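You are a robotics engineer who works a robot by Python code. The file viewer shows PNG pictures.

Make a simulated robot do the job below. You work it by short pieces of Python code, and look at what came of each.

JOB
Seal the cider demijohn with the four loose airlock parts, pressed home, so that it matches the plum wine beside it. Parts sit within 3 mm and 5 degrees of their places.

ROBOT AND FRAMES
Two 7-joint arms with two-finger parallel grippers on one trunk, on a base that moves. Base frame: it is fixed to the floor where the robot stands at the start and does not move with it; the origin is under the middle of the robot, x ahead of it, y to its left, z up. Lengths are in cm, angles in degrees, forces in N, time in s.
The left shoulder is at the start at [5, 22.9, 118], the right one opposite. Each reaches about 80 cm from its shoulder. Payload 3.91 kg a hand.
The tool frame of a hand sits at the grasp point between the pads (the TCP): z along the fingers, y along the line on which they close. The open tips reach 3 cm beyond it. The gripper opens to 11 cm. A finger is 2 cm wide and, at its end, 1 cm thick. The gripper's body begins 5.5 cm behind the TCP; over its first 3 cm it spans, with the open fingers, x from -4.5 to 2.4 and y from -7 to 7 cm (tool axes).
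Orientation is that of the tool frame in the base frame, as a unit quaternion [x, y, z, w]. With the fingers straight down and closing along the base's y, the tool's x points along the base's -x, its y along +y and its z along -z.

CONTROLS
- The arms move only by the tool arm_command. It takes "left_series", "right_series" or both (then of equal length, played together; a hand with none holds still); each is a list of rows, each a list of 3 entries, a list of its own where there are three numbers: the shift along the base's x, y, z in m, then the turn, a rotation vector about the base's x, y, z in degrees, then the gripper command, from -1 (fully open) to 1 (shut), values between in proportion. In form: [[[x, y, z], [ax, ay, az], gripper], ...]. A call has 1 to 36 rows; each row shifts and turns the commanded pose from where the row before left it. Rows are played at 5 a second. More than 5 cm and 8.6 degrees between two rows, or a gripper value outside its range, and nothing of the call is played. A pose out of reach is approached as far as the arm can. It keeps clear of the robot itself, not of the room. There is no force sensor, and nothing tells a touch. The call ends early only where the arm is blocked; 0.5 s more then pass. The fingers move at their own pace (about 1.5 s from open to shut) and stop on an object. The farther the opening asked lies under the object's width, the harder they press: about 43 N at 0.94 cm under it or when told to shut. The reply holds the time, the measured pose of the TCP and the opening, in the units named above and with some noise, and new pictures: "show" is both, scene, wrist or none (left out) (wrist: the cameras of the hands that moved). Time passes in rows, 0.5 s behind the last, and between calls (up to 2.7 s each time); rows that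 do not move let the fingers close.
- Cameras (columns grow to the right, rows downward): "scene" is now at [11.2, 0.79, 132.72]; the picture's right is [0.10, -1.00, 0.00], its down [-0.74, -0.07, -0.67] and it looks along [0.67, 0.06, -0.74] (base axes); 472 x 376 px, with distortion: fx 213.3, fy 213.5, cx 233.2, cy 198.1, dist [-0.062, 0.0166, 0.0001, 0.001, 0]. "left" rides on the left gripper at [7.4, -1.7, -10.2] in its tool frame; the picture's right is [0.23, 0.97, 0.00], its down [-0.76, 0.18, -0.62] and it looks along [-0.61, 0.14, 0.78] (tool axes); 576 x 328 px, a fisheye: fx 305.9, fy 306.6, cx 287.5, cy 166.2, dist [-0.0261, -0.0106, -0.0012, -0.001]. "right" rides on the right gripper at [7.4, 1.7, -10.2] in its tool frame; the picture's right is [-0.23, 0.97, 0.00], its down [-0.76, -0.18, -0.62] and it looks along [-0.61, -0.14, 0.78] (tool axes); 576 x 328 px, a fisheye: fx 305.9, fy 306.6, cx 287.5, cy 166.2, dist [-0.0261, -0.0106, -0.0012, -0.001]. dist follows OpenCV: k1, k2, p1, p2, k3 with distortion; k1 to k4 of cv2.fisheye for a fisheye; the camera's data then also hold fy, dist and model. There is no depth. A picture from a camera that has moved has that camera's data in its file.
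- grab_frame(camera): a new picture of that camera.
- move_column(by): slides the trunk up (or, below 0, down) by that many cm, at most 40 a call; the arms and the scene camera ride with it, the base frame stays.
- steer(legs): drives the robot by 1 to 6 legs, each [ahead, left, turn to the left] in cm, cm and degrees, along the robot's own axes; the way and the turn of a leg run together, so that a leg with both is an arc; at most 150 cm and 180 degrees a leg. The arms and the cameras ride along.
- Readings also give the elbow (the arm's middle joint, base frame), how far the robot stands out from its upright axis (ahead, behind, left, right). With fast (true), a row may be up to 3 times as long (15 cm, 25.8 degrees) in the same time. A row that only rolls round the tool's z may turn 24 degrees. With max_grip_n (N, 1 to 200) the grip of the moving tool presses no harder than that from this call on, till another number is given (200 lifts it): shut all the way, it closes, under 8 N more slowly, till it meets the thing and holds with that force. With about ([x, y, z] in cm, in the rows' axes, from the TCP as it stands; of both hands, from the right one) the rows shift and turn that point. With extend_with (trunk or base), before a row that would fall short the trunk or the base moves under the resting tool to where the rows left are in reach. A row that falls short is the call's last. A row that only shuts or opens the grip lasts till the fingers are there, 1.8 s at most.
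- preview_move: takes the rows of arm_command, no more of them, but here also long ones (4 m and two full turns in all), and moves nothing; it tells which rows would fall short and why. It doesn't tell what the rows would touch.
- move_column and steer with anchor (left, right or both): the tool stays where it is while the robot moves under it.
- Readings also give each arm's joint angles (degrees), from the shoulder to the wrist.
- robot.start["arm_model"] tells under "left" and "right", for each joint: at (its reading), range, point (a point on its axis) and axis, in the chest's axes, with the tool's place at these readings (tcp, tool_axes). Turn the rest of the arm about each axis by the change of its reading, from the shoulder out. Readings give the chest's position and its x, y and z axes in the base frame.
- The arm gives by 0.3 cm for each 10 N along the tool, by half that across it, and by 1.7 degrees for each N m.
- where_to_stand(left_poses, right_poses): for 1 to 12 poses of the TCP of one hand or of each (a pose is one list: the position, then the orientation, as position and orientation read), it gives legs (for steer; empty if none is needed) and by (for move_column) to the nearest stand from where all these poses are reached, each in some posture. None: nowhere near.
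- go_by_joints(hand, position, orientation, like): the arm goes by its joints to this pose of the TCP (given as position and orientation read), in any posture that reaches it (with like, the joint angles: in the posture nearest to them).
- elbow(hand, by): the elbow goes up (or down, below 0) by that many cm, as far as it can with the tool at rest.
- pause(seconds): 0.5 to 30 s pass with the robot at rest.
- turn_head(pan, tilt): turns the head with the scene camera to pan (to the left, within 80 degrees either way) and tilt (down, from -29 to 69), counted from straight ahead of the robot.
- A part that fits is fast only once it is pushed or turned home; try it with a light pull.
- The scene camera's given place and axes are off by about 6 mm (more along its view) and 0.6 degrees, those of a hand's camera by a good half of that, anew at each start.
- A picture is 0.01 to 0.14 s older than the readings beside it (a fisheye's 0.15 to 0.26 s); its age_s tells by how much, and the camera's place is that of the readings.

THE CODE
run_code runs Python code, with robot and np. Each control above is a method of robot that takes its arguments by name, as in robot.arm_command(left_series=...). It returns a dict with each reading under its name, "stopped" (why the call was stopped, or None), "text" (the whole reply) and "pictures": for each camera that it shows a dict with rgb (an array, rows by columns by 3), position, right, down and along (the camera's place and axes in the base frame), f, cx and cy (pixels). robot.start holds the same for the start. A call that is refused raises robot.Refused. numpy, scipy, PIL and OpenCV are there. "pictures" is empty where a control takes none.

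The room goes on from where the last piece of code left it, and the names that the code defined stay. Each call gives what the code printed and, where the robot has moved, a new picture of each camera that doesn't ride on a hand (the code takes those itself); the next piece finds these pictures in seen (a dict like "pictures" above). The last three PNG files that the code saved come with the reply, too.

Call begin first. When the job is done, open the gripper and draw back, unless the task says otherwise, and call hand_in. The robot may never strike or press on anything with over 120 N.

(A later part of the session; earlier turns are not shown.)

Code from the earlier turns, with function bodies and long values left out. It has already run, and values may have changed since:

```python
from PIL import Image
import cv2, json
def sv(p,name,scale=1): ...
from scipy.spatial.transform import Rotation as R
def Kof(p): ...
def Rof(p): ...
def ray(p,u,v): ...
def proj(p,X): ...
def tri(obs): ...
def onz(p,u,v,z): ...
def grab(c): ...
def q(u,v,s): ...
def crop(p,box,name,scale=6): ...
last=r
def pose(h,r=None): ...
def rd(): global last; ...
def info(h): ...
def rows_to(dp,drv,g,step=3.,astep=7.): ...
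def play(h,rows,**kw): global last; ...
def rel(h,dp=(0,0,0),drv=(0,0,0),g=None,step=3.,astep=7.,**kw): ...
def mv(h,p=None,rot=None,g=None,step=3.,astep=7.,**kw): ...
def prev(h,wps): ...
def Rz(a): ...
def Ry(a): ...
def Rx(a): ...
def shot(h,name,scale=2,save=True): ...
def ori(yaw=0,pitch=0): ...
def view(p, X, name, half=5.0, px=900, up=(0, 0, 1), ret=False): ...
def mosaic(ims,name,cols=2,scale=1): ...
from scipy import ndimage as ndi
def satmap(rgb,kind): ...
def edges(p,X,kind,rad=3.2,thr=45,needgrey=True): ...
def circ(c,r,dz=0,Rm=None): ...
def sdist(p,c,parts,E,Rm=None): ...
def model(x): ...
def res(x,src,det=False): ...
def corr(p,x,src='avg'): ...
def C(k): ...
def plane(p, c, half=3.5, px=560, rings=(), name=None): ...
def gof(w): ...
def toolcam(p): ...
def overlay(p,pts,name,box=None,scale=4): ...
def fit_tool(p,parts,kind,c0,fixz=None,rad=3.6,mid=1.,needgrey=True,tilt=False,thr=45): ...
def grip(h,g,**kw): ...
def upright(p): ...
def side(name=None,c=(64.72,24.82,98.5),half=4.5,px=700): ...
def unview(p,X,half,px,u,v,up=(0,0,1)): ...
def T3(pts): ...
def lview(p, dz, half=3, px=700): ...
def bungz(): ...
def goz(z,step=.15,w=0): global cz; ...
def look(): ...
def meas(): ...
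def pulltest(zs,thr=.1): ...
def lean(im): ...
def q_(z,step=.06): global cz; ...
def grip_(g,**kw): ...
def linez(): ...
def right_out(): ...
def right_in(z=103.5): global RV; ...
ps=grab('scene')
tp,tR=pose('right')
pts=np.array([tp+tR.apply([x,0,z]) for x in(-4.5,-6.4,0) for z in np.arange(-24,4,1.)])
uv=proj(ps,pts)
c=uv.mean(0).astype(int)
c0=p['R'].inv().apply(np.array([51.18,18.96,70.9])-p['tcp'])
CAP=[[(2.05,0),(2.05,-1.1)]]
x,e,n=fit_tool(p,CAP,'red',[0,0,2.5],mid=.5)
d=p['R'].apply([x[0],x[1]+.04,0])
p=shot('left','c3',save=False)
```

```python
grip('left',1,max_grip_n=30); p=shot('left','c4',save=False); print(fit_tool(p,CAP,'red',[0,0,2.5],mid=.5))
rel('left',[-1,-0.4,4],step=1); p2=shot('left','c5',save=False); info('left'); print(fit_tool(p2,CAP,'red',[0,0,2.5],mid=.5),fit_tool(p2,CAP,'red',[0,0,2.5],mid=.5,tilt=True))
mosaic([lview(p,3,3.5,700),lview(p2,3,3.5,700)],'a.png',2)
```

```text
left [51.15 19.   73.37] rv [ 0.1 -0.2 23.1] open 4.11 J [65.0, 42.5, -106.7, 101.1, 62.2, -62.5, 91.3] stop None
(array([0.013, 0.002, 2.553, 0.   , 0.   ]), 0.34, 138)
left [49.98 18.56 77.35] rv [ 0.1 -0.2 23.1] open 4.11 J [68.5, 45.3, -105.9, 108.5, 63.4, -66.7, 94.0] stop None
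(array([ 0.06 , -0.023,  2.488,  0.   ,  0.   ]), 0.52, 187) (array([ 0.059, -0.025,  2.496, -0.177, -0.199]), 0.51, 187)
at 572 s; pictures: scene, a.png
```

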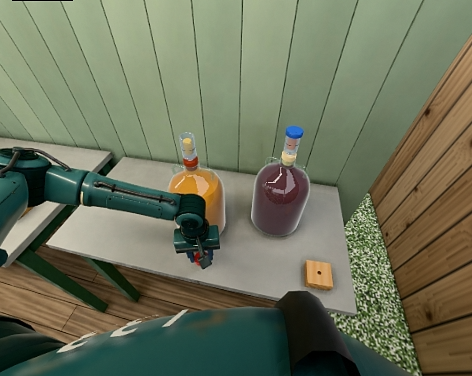

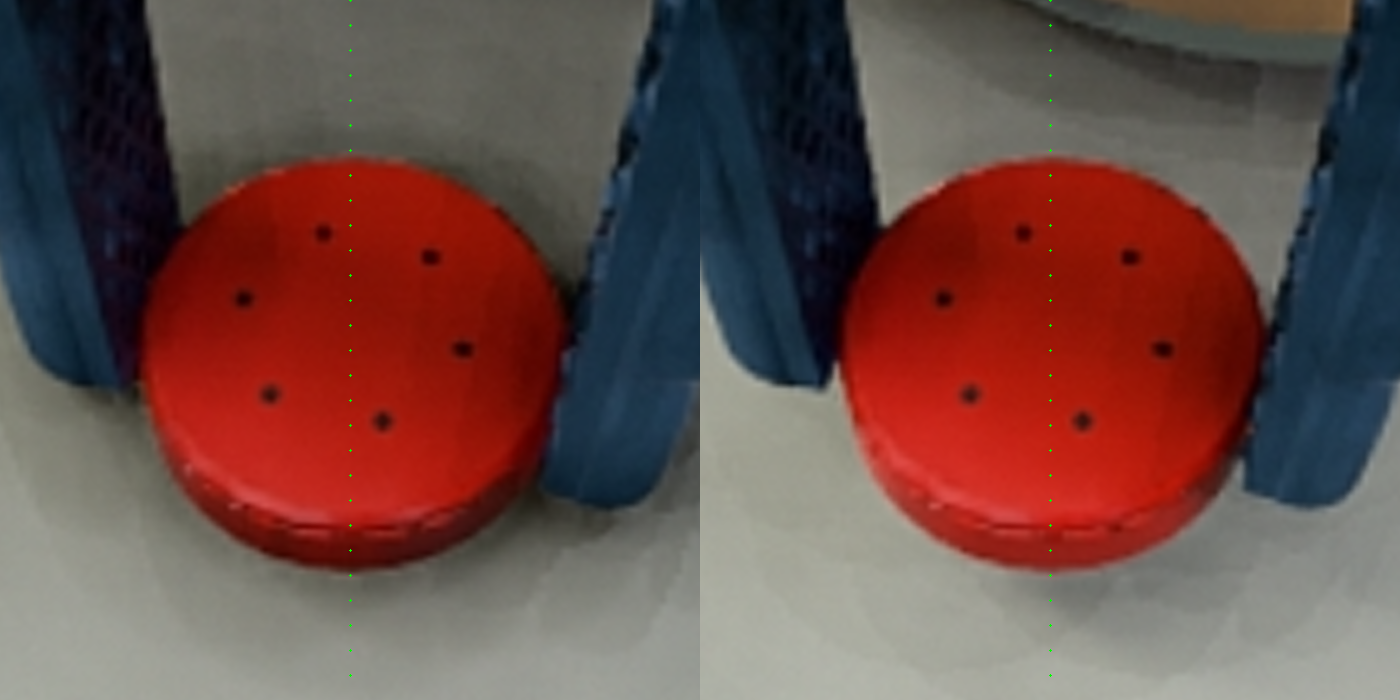

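```python
mv('left',[48,17.6,95],ori(23,0),step=2.5); mv('left',[50,19,112],ori(0,0),step=2.5); rd()
mv('left',[64.7,24.82,111.5],ori(-21,0),step=2.5); rd(); info('left')
right_in(106)
p=shot('left','c6',save=False)
mosaic([lview(p,5,4,700),side(c=(64.72,24.82,105),half=4)],'a.png',2)
```

```text
left [ 64.45  24.91 111.63] rv [  0.1  -0.1 -21. ] open 4.11 J [100.9, 42.9, -83.5, 83.6, 96.4, -104.7, 20.9] stop None
right [ 60.04  11.   105.96] rv [ 37.8 -51.4  65.5] open 11.02 J [87.0, 24.0, -92.2, 102.2, -104.1, 27.8, -167.6] stop None
at 586 s; pictures: scene, a.png
```

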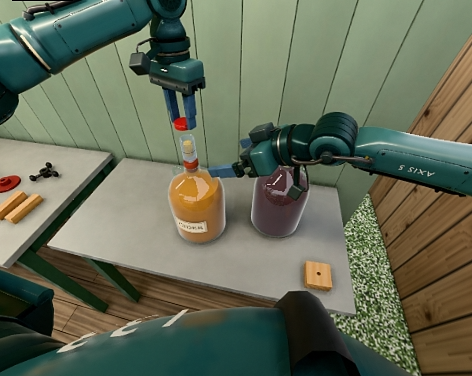

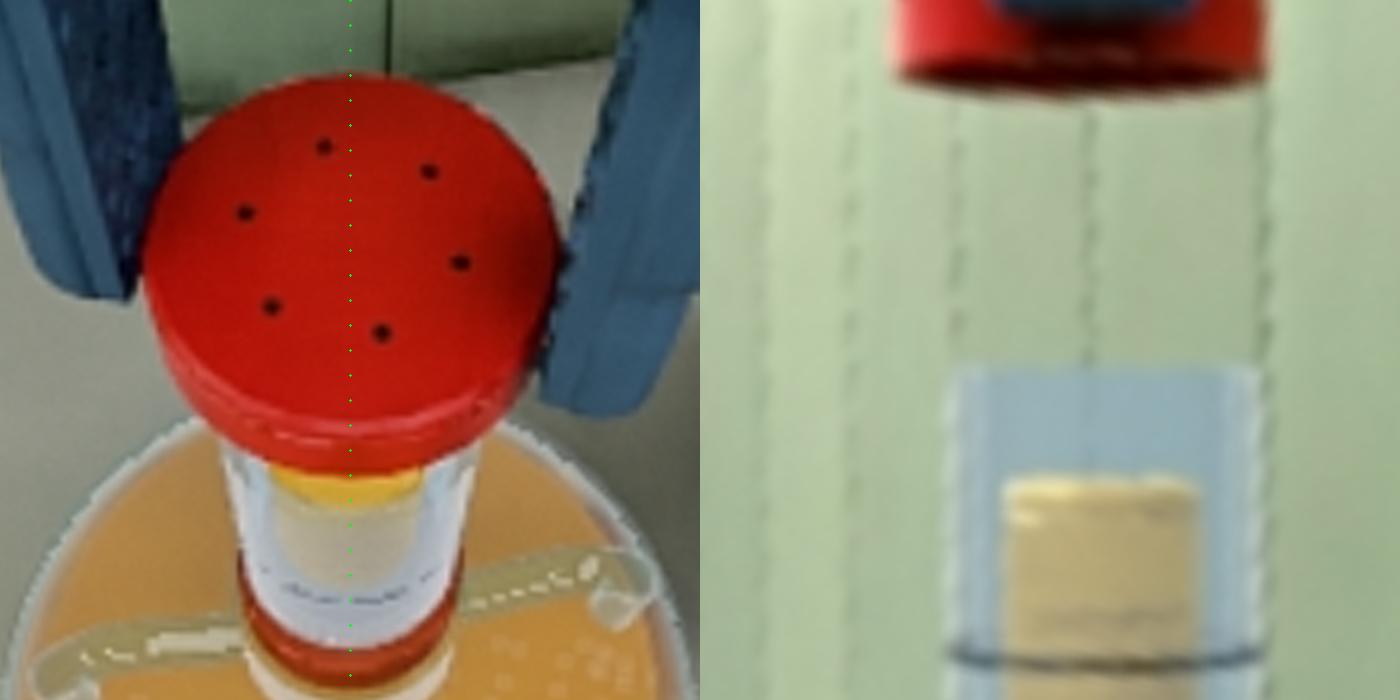

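```python
rel('left',[0.28,-0.02,-2.8],step=.6); p=shot('left','c7',save=False); info('left')
mosaic([lview(p,5,3,700),side(c=(64.72,24.82,105),half=3)],'a.png',2)
```

```text
left [ 65.01  25.   108.8 ] rv [  0.1  -0.1 -21. ] open 4.11 J [97.2, 43.4, -84.3, 84.4, 94.2, -101.1, 20.7] stop None
at 588 s; pictures: scene, a.png
```

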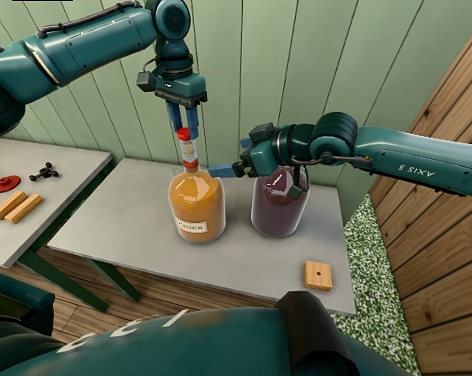

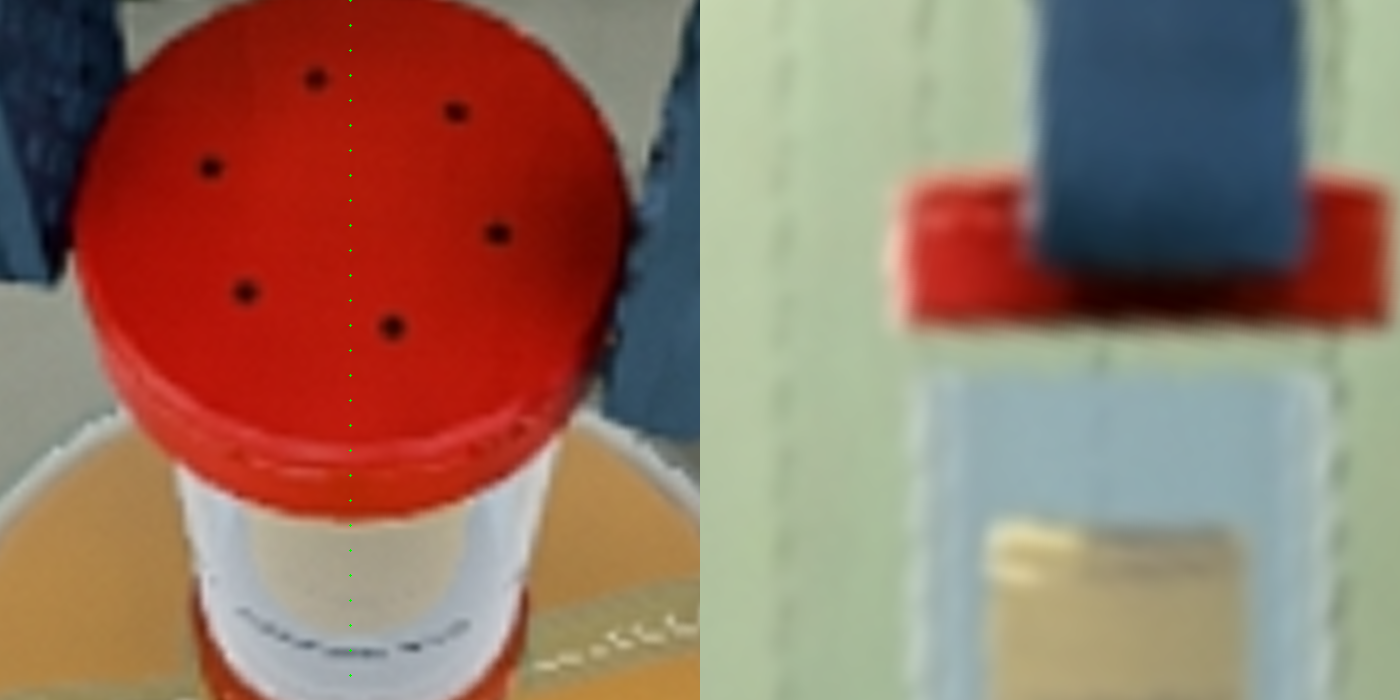

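```python
rel('left',[-0.18,-0.08,-0.1],step=.1); p=shot('left','c7',save=False); info('left')
mosaic([lview(p,5,3,700),side(c=(64.72,24.82,105),half=3)],'a.png',2)
```

```text
left [ 64.75  24.69 108.63] rv [  0.1  -0.1 -21. ] open 4.11 J [97.1, 43.8, -84.3, 85.3, 94.2, -101.0, 21.2] stop None
at 589 s; pictures: scene, a.png
```

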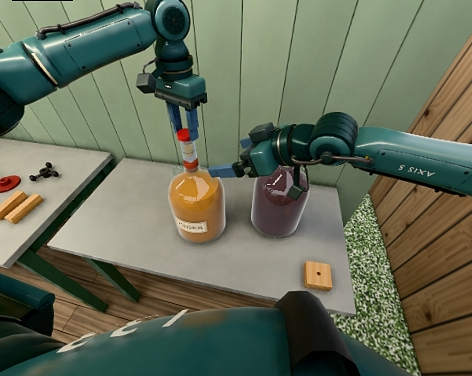

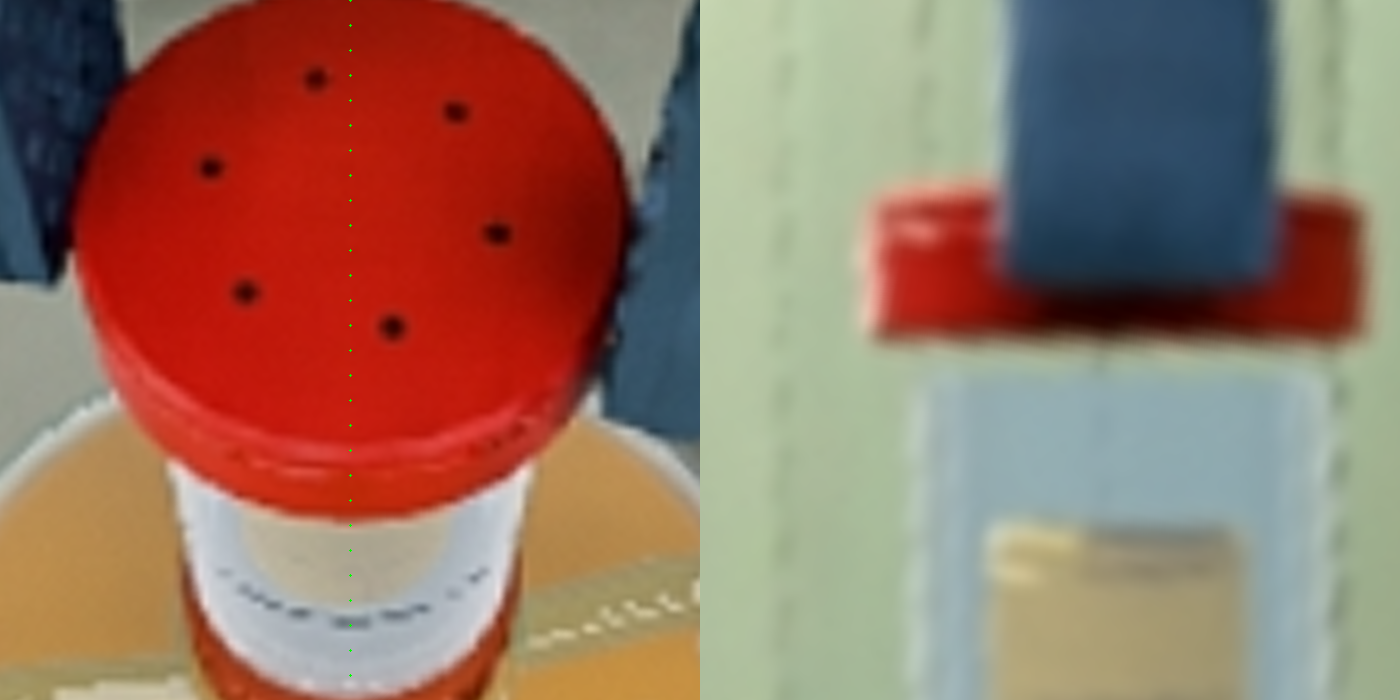

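```python
def cs(): return side(c=(64.72,24.82,101),half=5.5,px=900)
rel('left',[0.04,0,-0.55],step=.1); rd(); info('left'); a=cs()
rel('left',[0,0,-0.45],step=.1); rd(); info('left'); b=cs()
mosaic([i[:,200:750] for i in(a,b)],'a.png',2)
```

```text
left [ 64.76  24.79 108.11] rv [  0.1  -0.1 -21. ] open 4.11 J [96.5, 43.7, -84.4, 85.3, 93.8, -100.5, 21.1] stop None
left [ 64.84  24.7  107.68] rv [  0.1  -0.1 -21. ] open 4.11 J [96.0, 43.9, -84.5, 85.6, 93.5, -100.0, 21.2] stop None
at 593 s; pictures: scene, a.png
```

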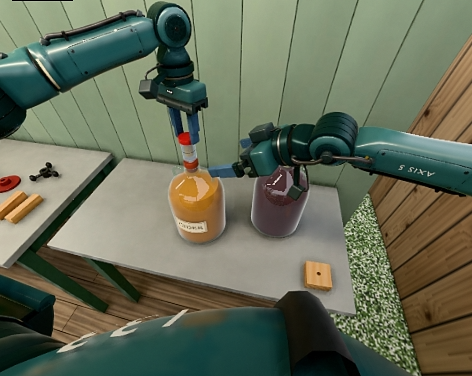

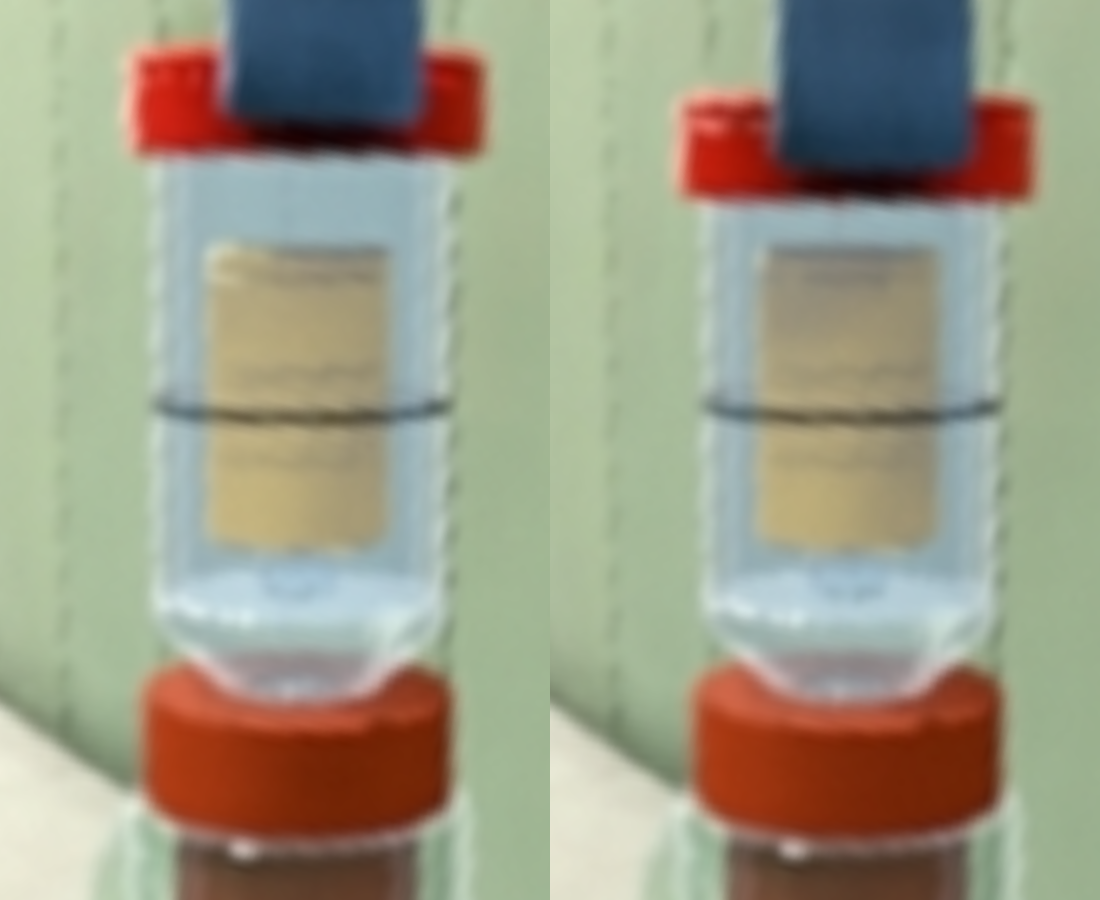

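```python
def capm():
    im=cs(); f=im.astype(float); red=f[...,0]-f[...,1]
    col=red[:300,345:385].mean(1); k=np.where(col>50)[0]; 
    g=ndi.gaussian_filter1d(f.sum(2)[370:440,365:400].mean(1),1.5)
    colb=red[600:,355:375].mean(1); kb=600+np.where(colb>50)[0][0]
    return im,(k[0],k[-1],370+int(np.argmin(g)),kb)
cz=0
def gz(z,step=.1,lat=(0,0)):
    global cz
    rel('left',[lat[0],lat[1],z-cz],step=step); cz=z; rd(); im,m=capm(); print(round(cz,2),last['left_position'],np.round((pose('left')[1]*ori(-21).inv()).as_rotvec(degrees=True),1),[int(v) for v in m]); return im
print(capm()[1])
a=gz(-.2,lat=(-.04,0)); gz(-.45); b=gz(-.85); gz(-.45); c=gz(-.25)
mosaic([i[:,200:750] for i in(a,b,c)],'a.png',3)
```

```text
(np.int64(94), np.int64(200), 412, np.int64(673))
-0.2 [64.78, 24.79, 107.5] [ 0.1 -0.1  0. ] [103, 209, 412, 672]
-0.45 [64.8, 24.89, 107.48] [ 0.2 -0.3  0.1] [110, 214, 413, 675]
-0.85 [64.72, 24.63, 107.47] [ 0.  -0.5  0.2] [113, 219, 414, 676]
-0.45 [64.72, 24.66, 107.48] [ 0.2 -0.3  0. ] [112, 219, 414, 677]
-0.25 [64.73, 24.66, 107.49] [ 0.1 -0.1  0. ] [109, 215, 414, 675]
at 600 s; pictures: scene, a.png
```

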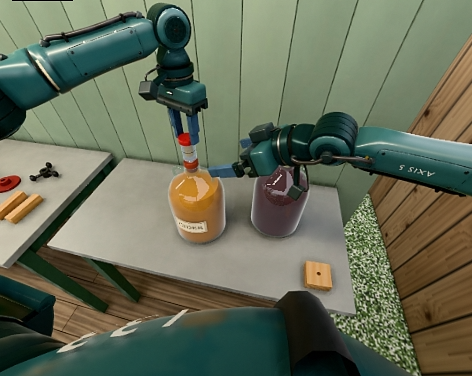

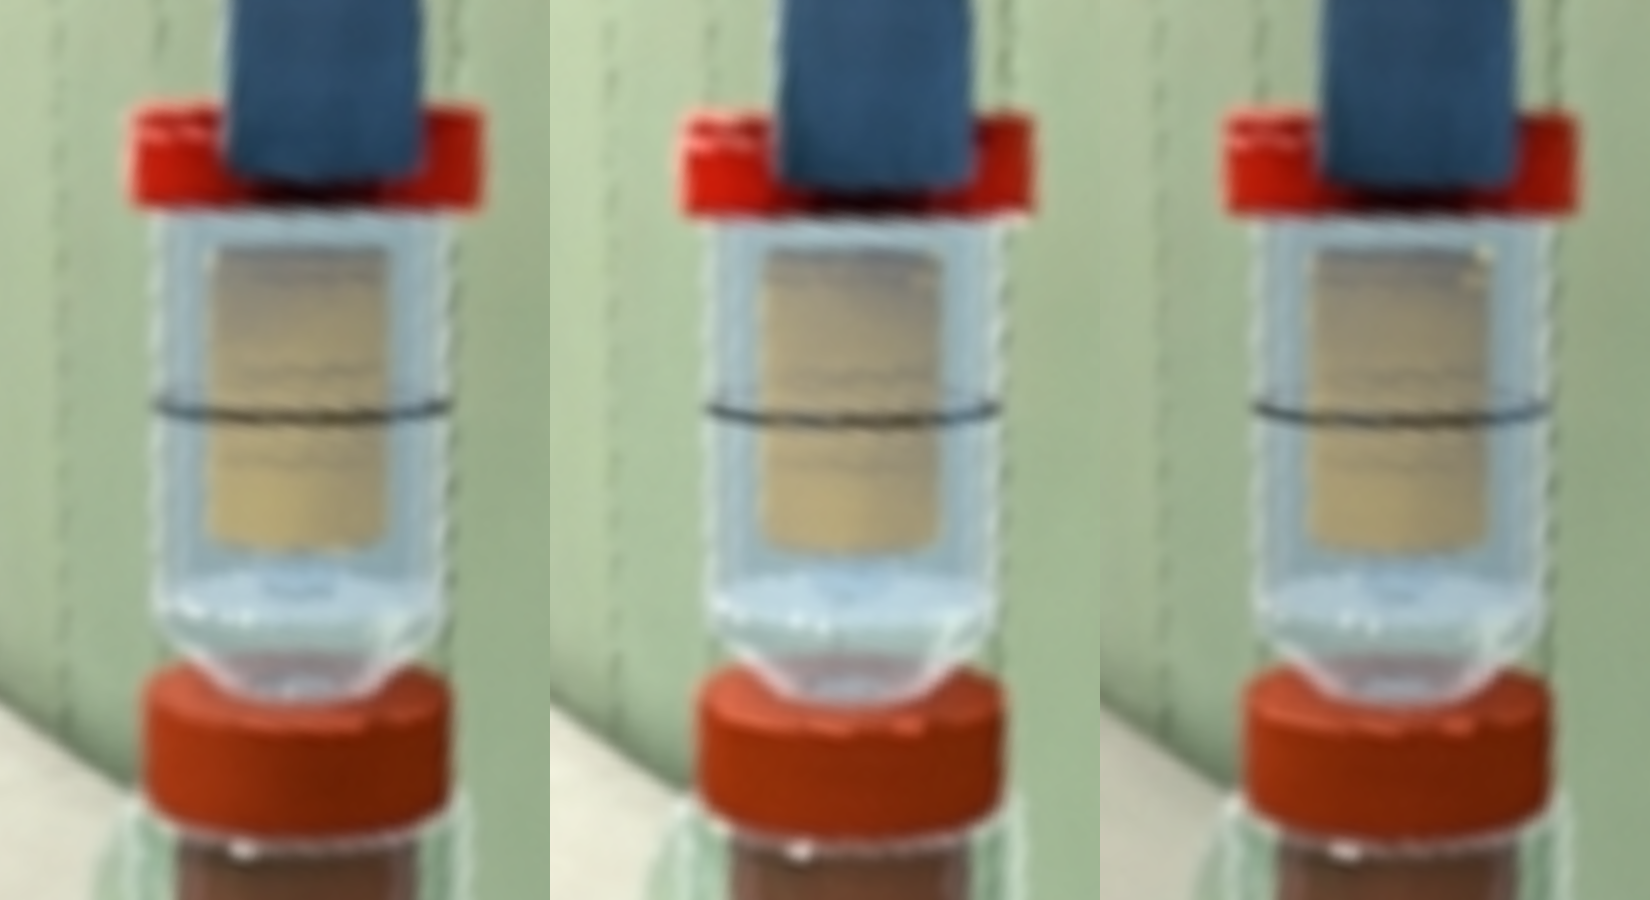

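```python
a=gz(-.14,.04); b=gz(-.07,.04); c=gz(-.02,.03)
mosaic([i[:,200:750] for i in(a,b,c)],'a.png',3)
```

```text
-0.14 [64.74, 24.66, 107.49] [0. 0. 0.] [108, 213, 413, 674]
-0.07 [64.84, 24.77, 107.58] [0. 0. 0.] [100, 204, 404, 665]
-0.02 [64.74, 24.7, 107.71] [0. 0. 0.] [92, 197, 395, 658]
at 603 s; pictures: scene, a.png
```

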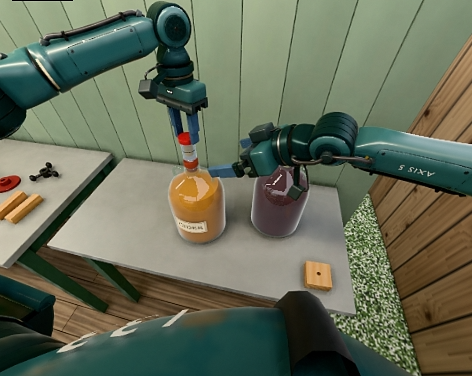

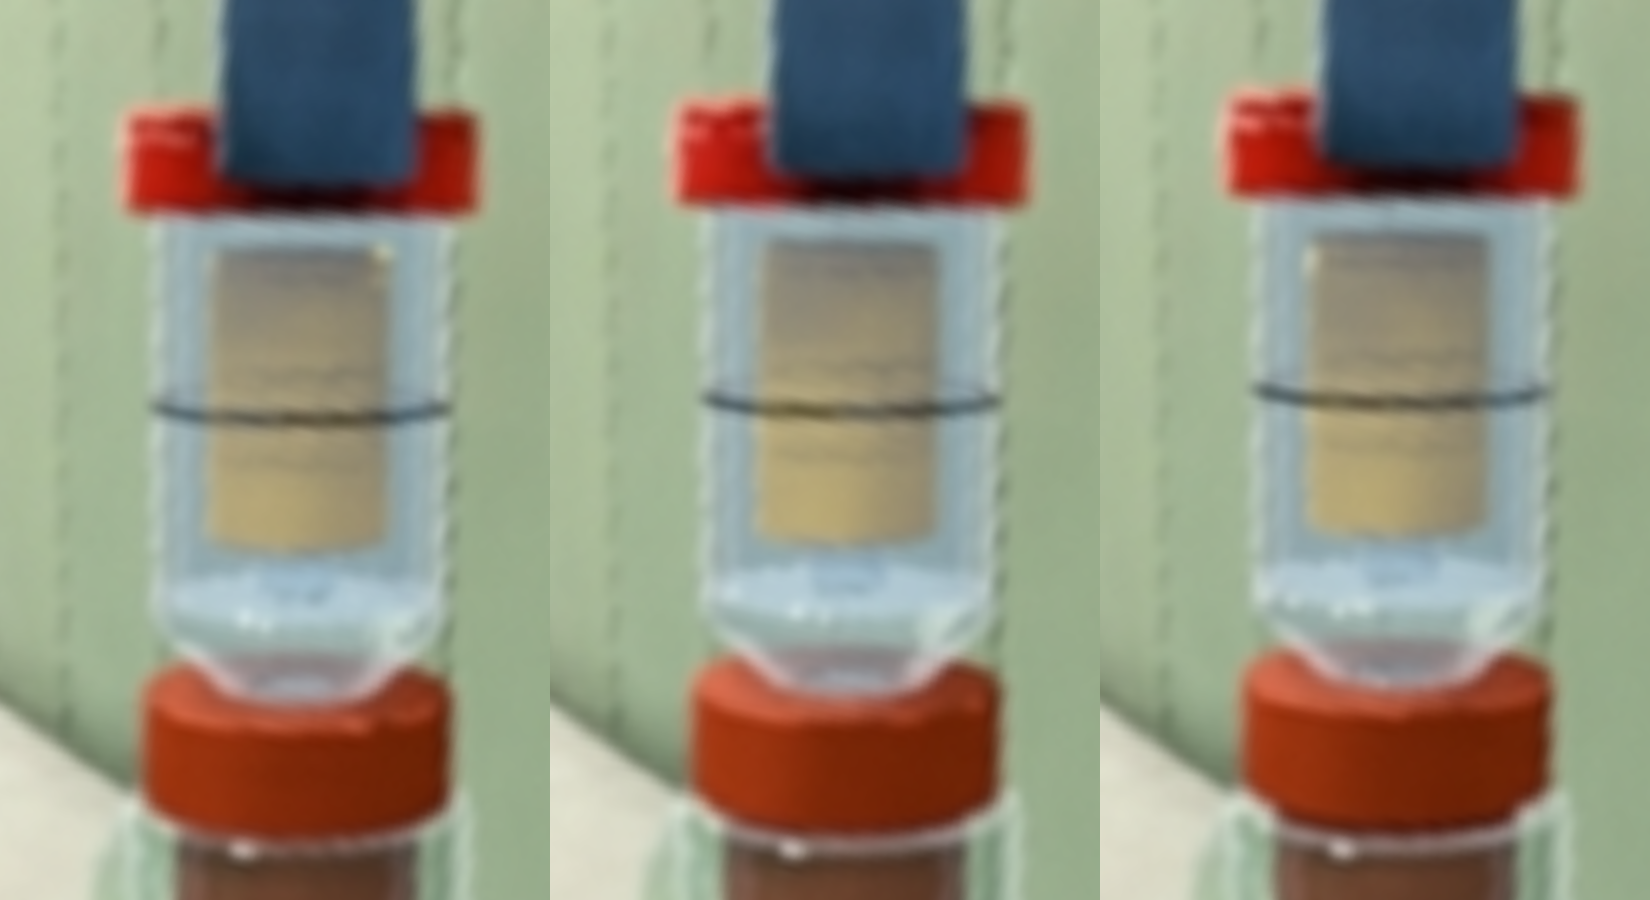

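```python
gz(-.75); gz(-.25); grip('left',gof(6.5)); rel('left',[0,0,4],step=1); rd(); print(capm()[1])
OS=ori(-20,70)
prev('left',[([56,28,113],ori(-20,20)),([55,28.4,108],ori(-20,50)),([56.5,27.8,100],OS),([64.04,25.06,99.2],OS),([64.04,25.06,98],OS)])
Image.fromarray(cs()).save('a.png')
```

```text
-0.75 [64.79, 24.82, 107.48] [ 0.2 -0.3  0.1] [112, 218, 414, 677]
-0.25 [64.83, 24.82, 107.49] [ 0.1 -0.1  0.1] [112, 216, 414, 677]
left [ 64.84  24.83 107.46] rv [  0.1  -0.1 -20.9] open 6.5 J [95.5, 44.0, -84.1, 85.8, 93.2, -100.0, 21.3] stop None
(np.int64(107), np.int64(215), 413, np.int64(674))
every row is in reach
at 610 s; pictures: scene, a.png
```

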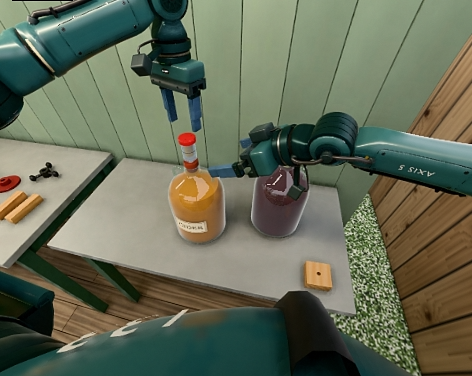

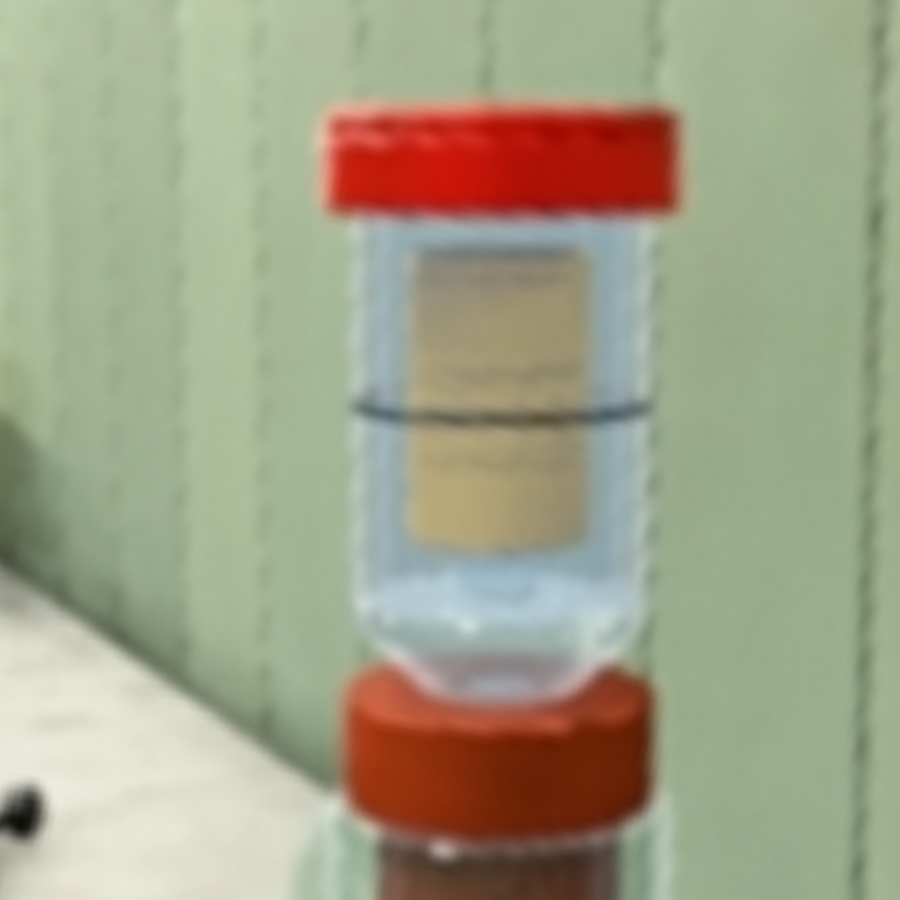

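```python
mv('left',[56,28,113],ori(-20,20),step=2); mv('left',[55,28.4,108],ori(-20,50),step=2); info('left')
mv('left',[56.5,27.8,100],OS,step=1.5); rd(); info('left')
rel('right',[0,0,-3],step=1); RV=shot('right','rv',save=False)
p=shot('left','s1',save=False); info('left')
mosaic([view(C(p),[64.7,24.82,100],None,6.5,900,ret=True),side(c=(64.72,24.82,100),half=6.5,px=900)],'a.png',2)
```

```text
left [ 55.06  28.36 108.15] rv [ -8.8 -49.9 -18.6] open 6.5 J [79.1, 91.0, -74.4, 138.0, 66.1, -49.4, 36.9] stop None
left [56.44 27.76 99.96] rv [-12.1 -69.  -17.2] open 6.5 J [64.1, 89.4, -92.4, 135.1, -14.3, -27.4, 93.5] stop None
left [56.45 27.77 99.98] rv [-12.1 -69.  -17.2] open 6.5 J [64.1, 89.4, -92.4, 135.1, -14.2, -27.4, 93.4] stop None
at 617 s; pictures: scene, a.png
```

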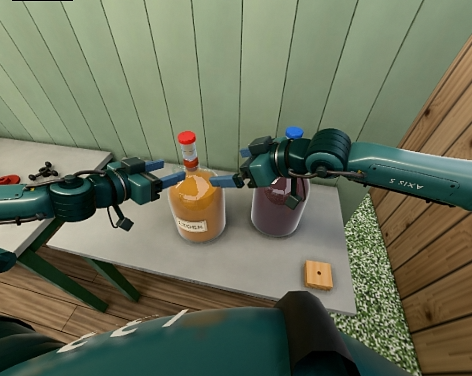

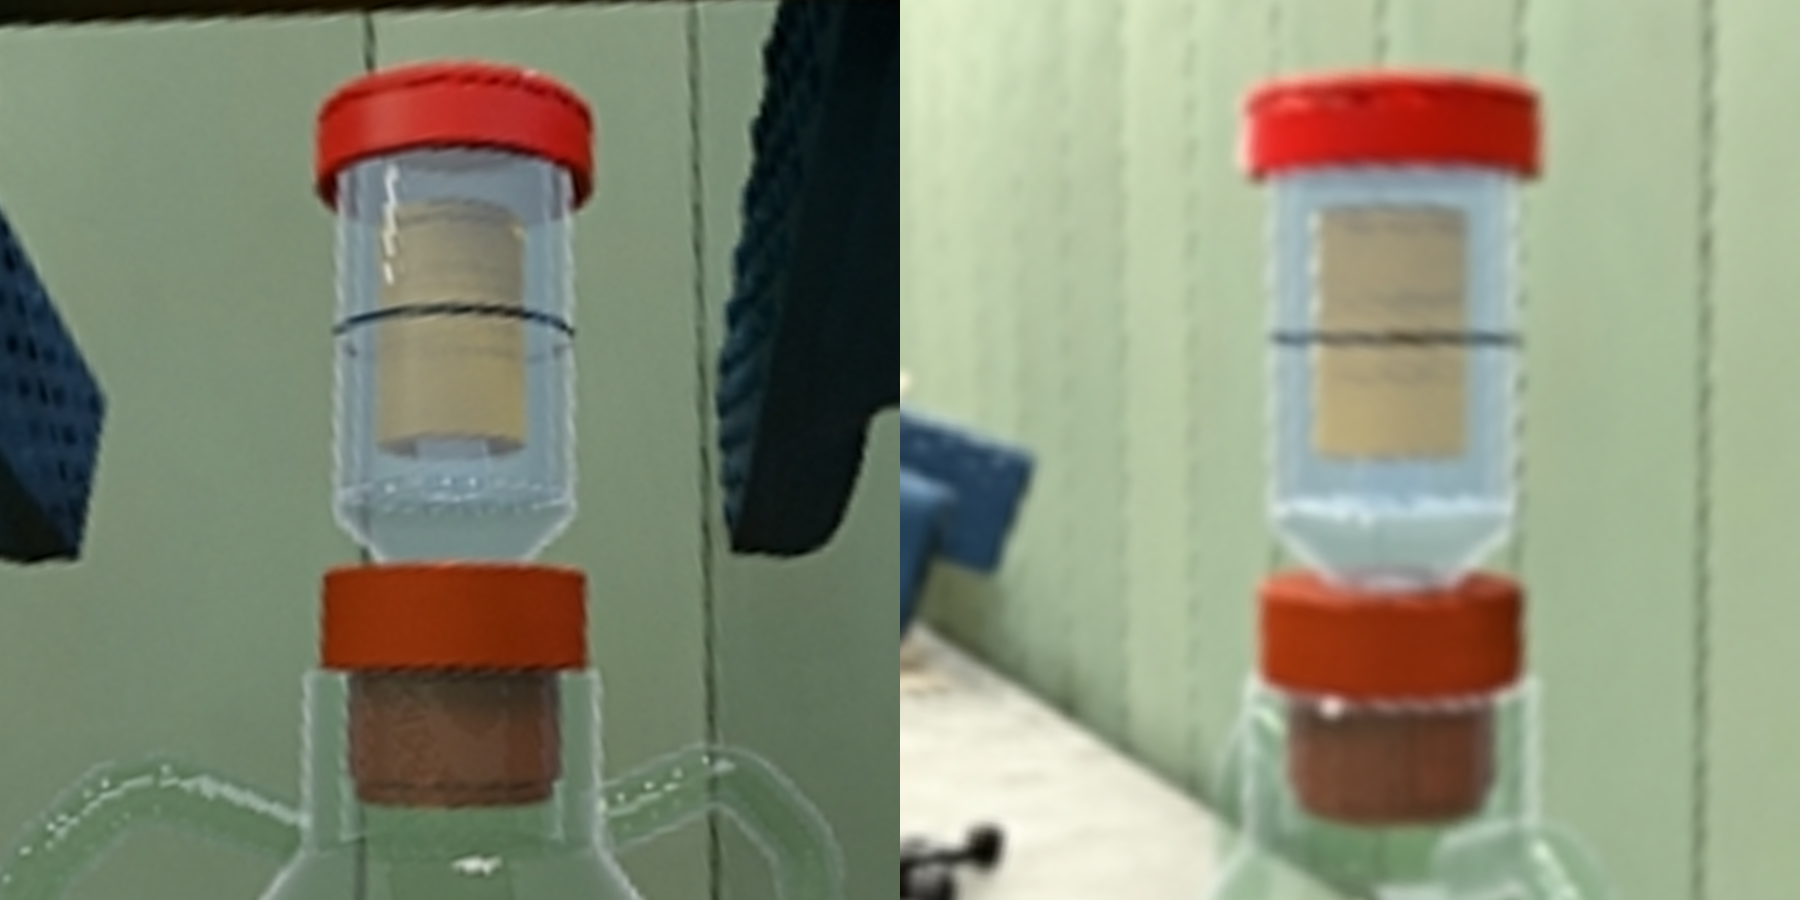

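```python
mv('left',[60.5,26.33,99.4],OS,step=1); rd(); info('left')
mv('left',[64.05,25.03,99.2],OS,step=.8); p=shot('left','s2',save=False); info('left')
def tview(p,c,half=4,px=900):
    # left camera in the tool frame, the closing axis across; green: the mid-plane between the fingers
    t=toolcam(p); im=view(t,c,None,half,px,up=(-1,0,0),ret=True); return im
t=toolcam(p)
up_t=p['R'].inv().apply([0,0,1]); ctr=p['R'].inv().apply(np.array([64.7,24.82,97.55])-p['tcp']); print(ctr)
ctr[1]=0
Rm=R.align_vectors([up_t],[[0,0,1]])[0]
pts=np.vstack([circ(ctr,1.89,dz,Rm) for dz in(-.72,.72)])
a=overlay(t,pts,None,(170,20,400,220),4)
mosaic([cv2.resize(a,(1035,900)),side(c=(64.72,24.82,99),half=5,px=900)[:, :].copy() if False else cv2.copyMakeBorder(side(c=(64.72,24.82,99),half=5,px=900),0,0,0,135,0)],'a.png',2,.9)
```

```text
left [60.64 26.4  99.4 ] rv [-12.6 -69.  -17.8] open 6.5 J [65.4, 80.8, -90.9, 128.1, -8.1, -28.1, 88.7] stop None
left [63.97 25.   99.36] rv [-12.1 -69.5 -17.4] open 6.5 J [66.9, 73.9, -90.2, 122.5, -4.4, -29.8, 85.9] stop None
[1.451 0.077 1.316]
at 621 s; pictures: scene, a.png
```

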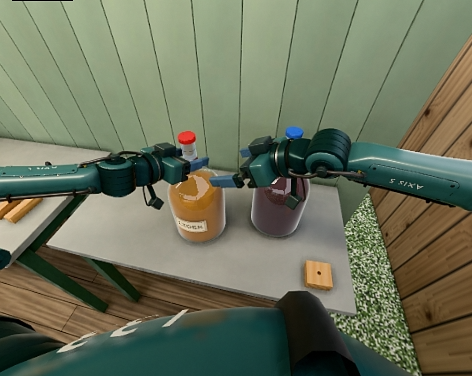

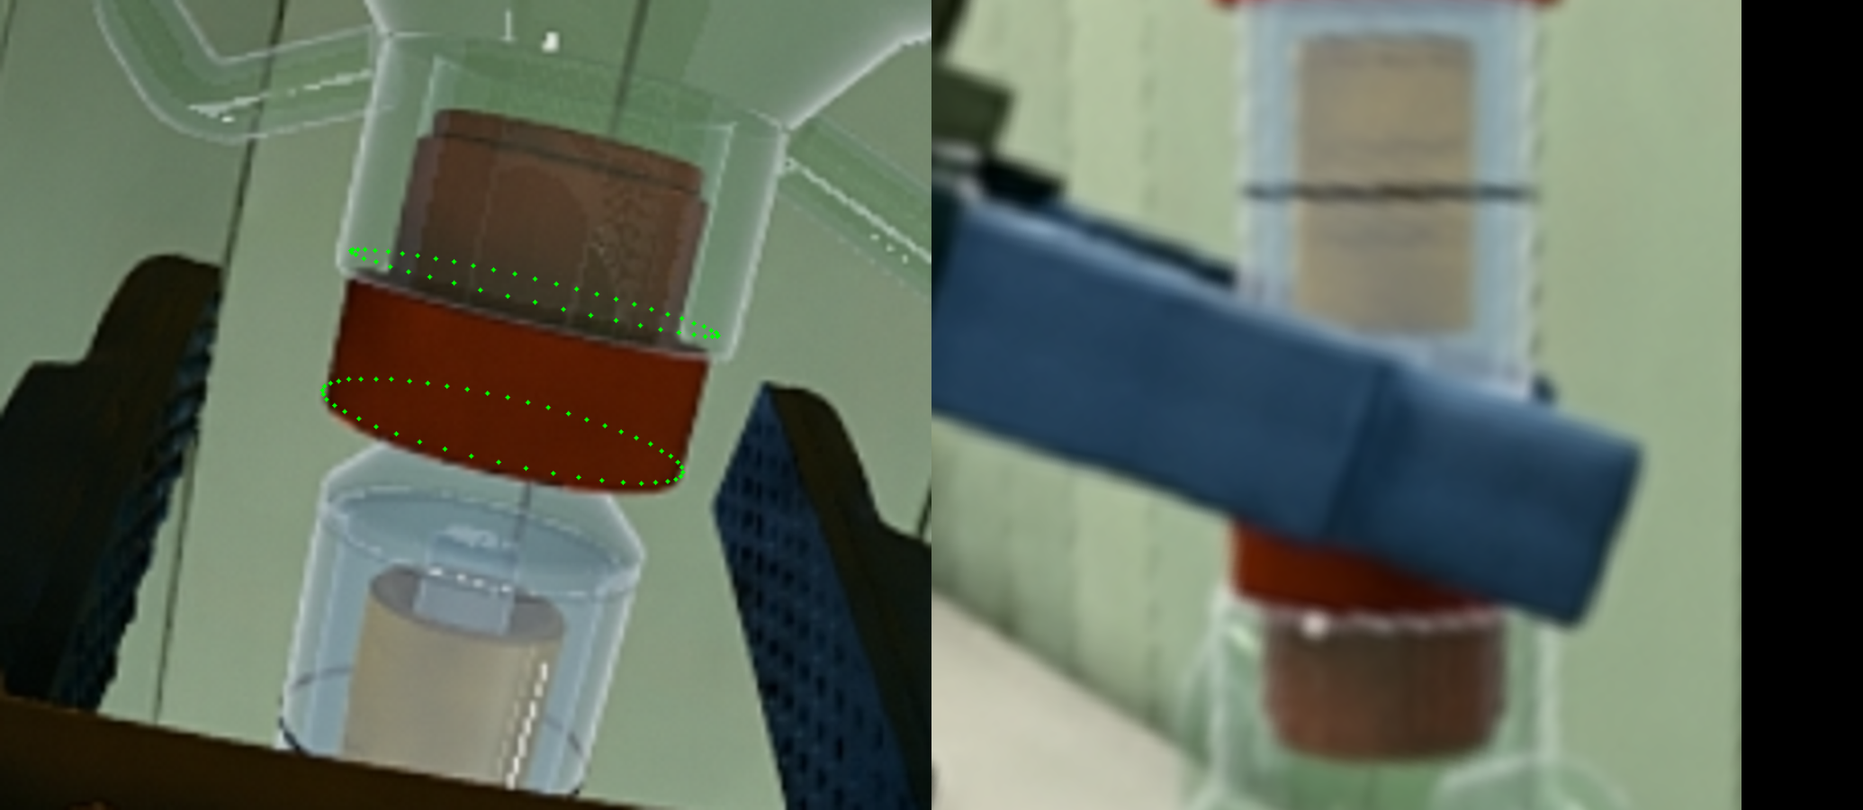

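```python
def ss(): return side(c=(64.72,24.82,100),half=6.5,px=1300)
def capz():
    im=ss(); f=im.astype(float); red=f[...,0]-f[...,1]
    col=red[:400,620:800].mean(1); k=np.where(col>60)[0]; a,b=k[0],k[-1]
    t=a-1+(60-col[a-1])/(col[a]-col[a-1]); 
    row=red[a+40:b-25].mean(0); kk=np.where(row>50)[0]
    return im,np.round([t,(kk[0]+kk[-1])/2],1)
print(capz()[1])
rel('left',[0,0,-0.45],step=.15); rd(); info('left')
grip('left',gof(4.4)); grip('left',1,max_grip_n=43); p=shot('left','s3',save=False)
im,m=capz(); print(m)
a=overlay(toolcam(p),[[0,0,0]],None,(170,0,400,220),4)
mosaic([cv2.resize(a,(1000,960)),cv2.resize(im,(1000,1000))[:960]],'a.png',2,.9)
```

```text
[104.3 707.5]
left [63.97 25.02 98.72] rv [-12.3 -69.6 -17.5] open 6.5 J [65.6, 73.9, -89.8, 122.1, -6.2, -29.4, 87.1] stop None
left [63.97 25.03 98.73] rv [-12.3 -69.6 -17.5] open 4.36 J [65.6, 73.9, -89.8, 122.1, -6.2, -29.4, 87.1] stop None
left [63.97 25.02 98.73] rv [-12.3 -69.6 -17.5] open 3.63 J [65.7, 73.9, -89.8, 122.1, -6.2, -29.4, 87.1] stop None
[104.9 706. ]
at 626 s; pictures: scene, a.png
```

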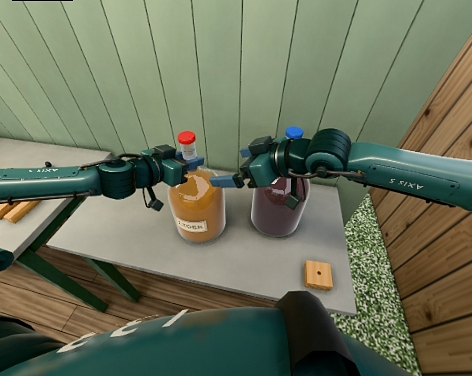

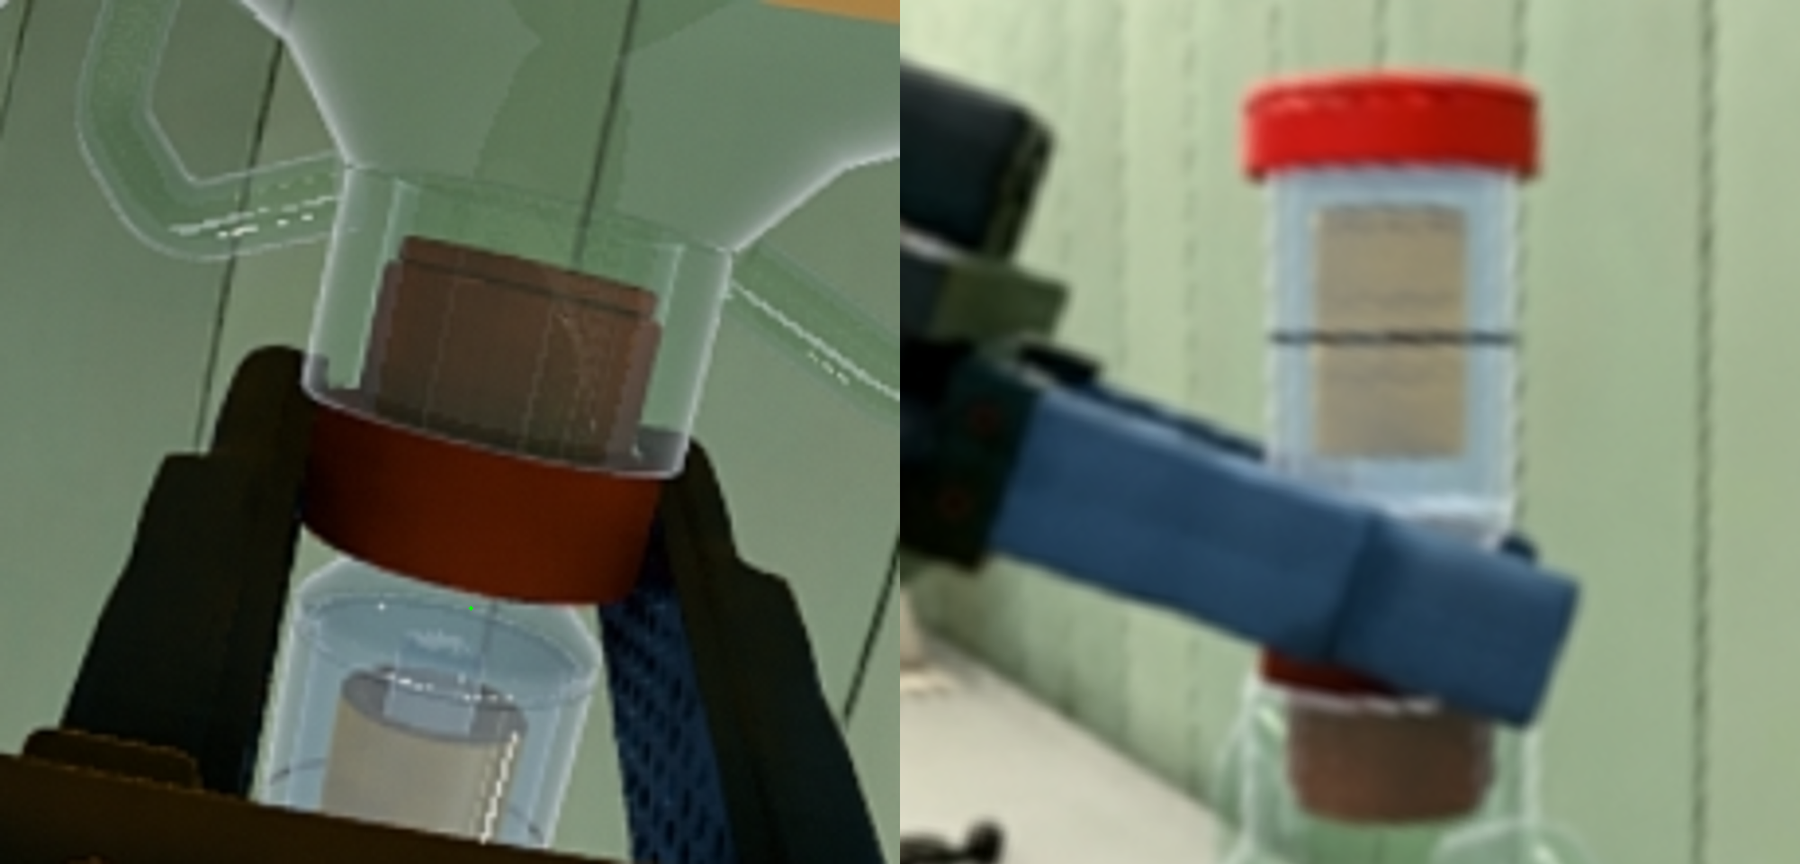

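```python
cz=0
def sz(z,step=.04,w=0):
    global cz
    rel('left',[0,0,z-cz],step=step); cz=z
    if w: robot.pause(seconds=w)
    rd(); im,m=capz(); print(round(cz,2),last['left_position'],np.round((pose('left')[1]*OS.inv()).as_rotvec(degrees=True),1),m); return im
sz(0); sz(.07); a=sz(.14); sz(0); sz(-.2); b=sz(-.42,w=1); sz(-.1); sz(0); sz(.07); c=sz(.14); sz(0)
mosaic([i[:,400:1000] for i in(a,b,c)],'a.png',3,.8)
```

```text
0 [63.97, 25.02, 98.73] [-0.  -0.3 -0.1] [105.2 706.5]
0.07 [64.0, 25.09, 98.77] [-0.  -0.3 -0.1] [ 94.8 708. ]
0.14 [64.06, 25.05, 98.87] [-0.  -0.3  0.1] [ 93.8 708. ]
0 [63.95, 25.1, 98.72] [-0.  -0.3  0.1] [102.9 705.5]
-0.2 [63.95, 25.1, 98.72] [-0.  -0.3  0.1] [103.4 706.5]
-0.42 [63.95, 25.1, 98.71] [-0.1 -0.6 -0.2] [111.7 713.5]
-0.1 [63.95, 25.11, 98.71] [-0.2 -0.5 -0. ] [108.4 712.5]
0 [63.95, 25.11, 98.72] [-0.1 -0.5 -0.3] [107.4 712. ]
0.07 [63.95, 25.11, 98.72] [-0.1 -0.3 -0.3] [105.9 711. ]
0.14 [63.95, 25.11, 98.72] [-0.1 -0.3 -0. ] [103.9 710. ]
0 [63.95, 25.1, 98.72] [-0.1 -0.2 -0.2] [101.8 707. ]
at 643 s; pictures: scene, a.png
```

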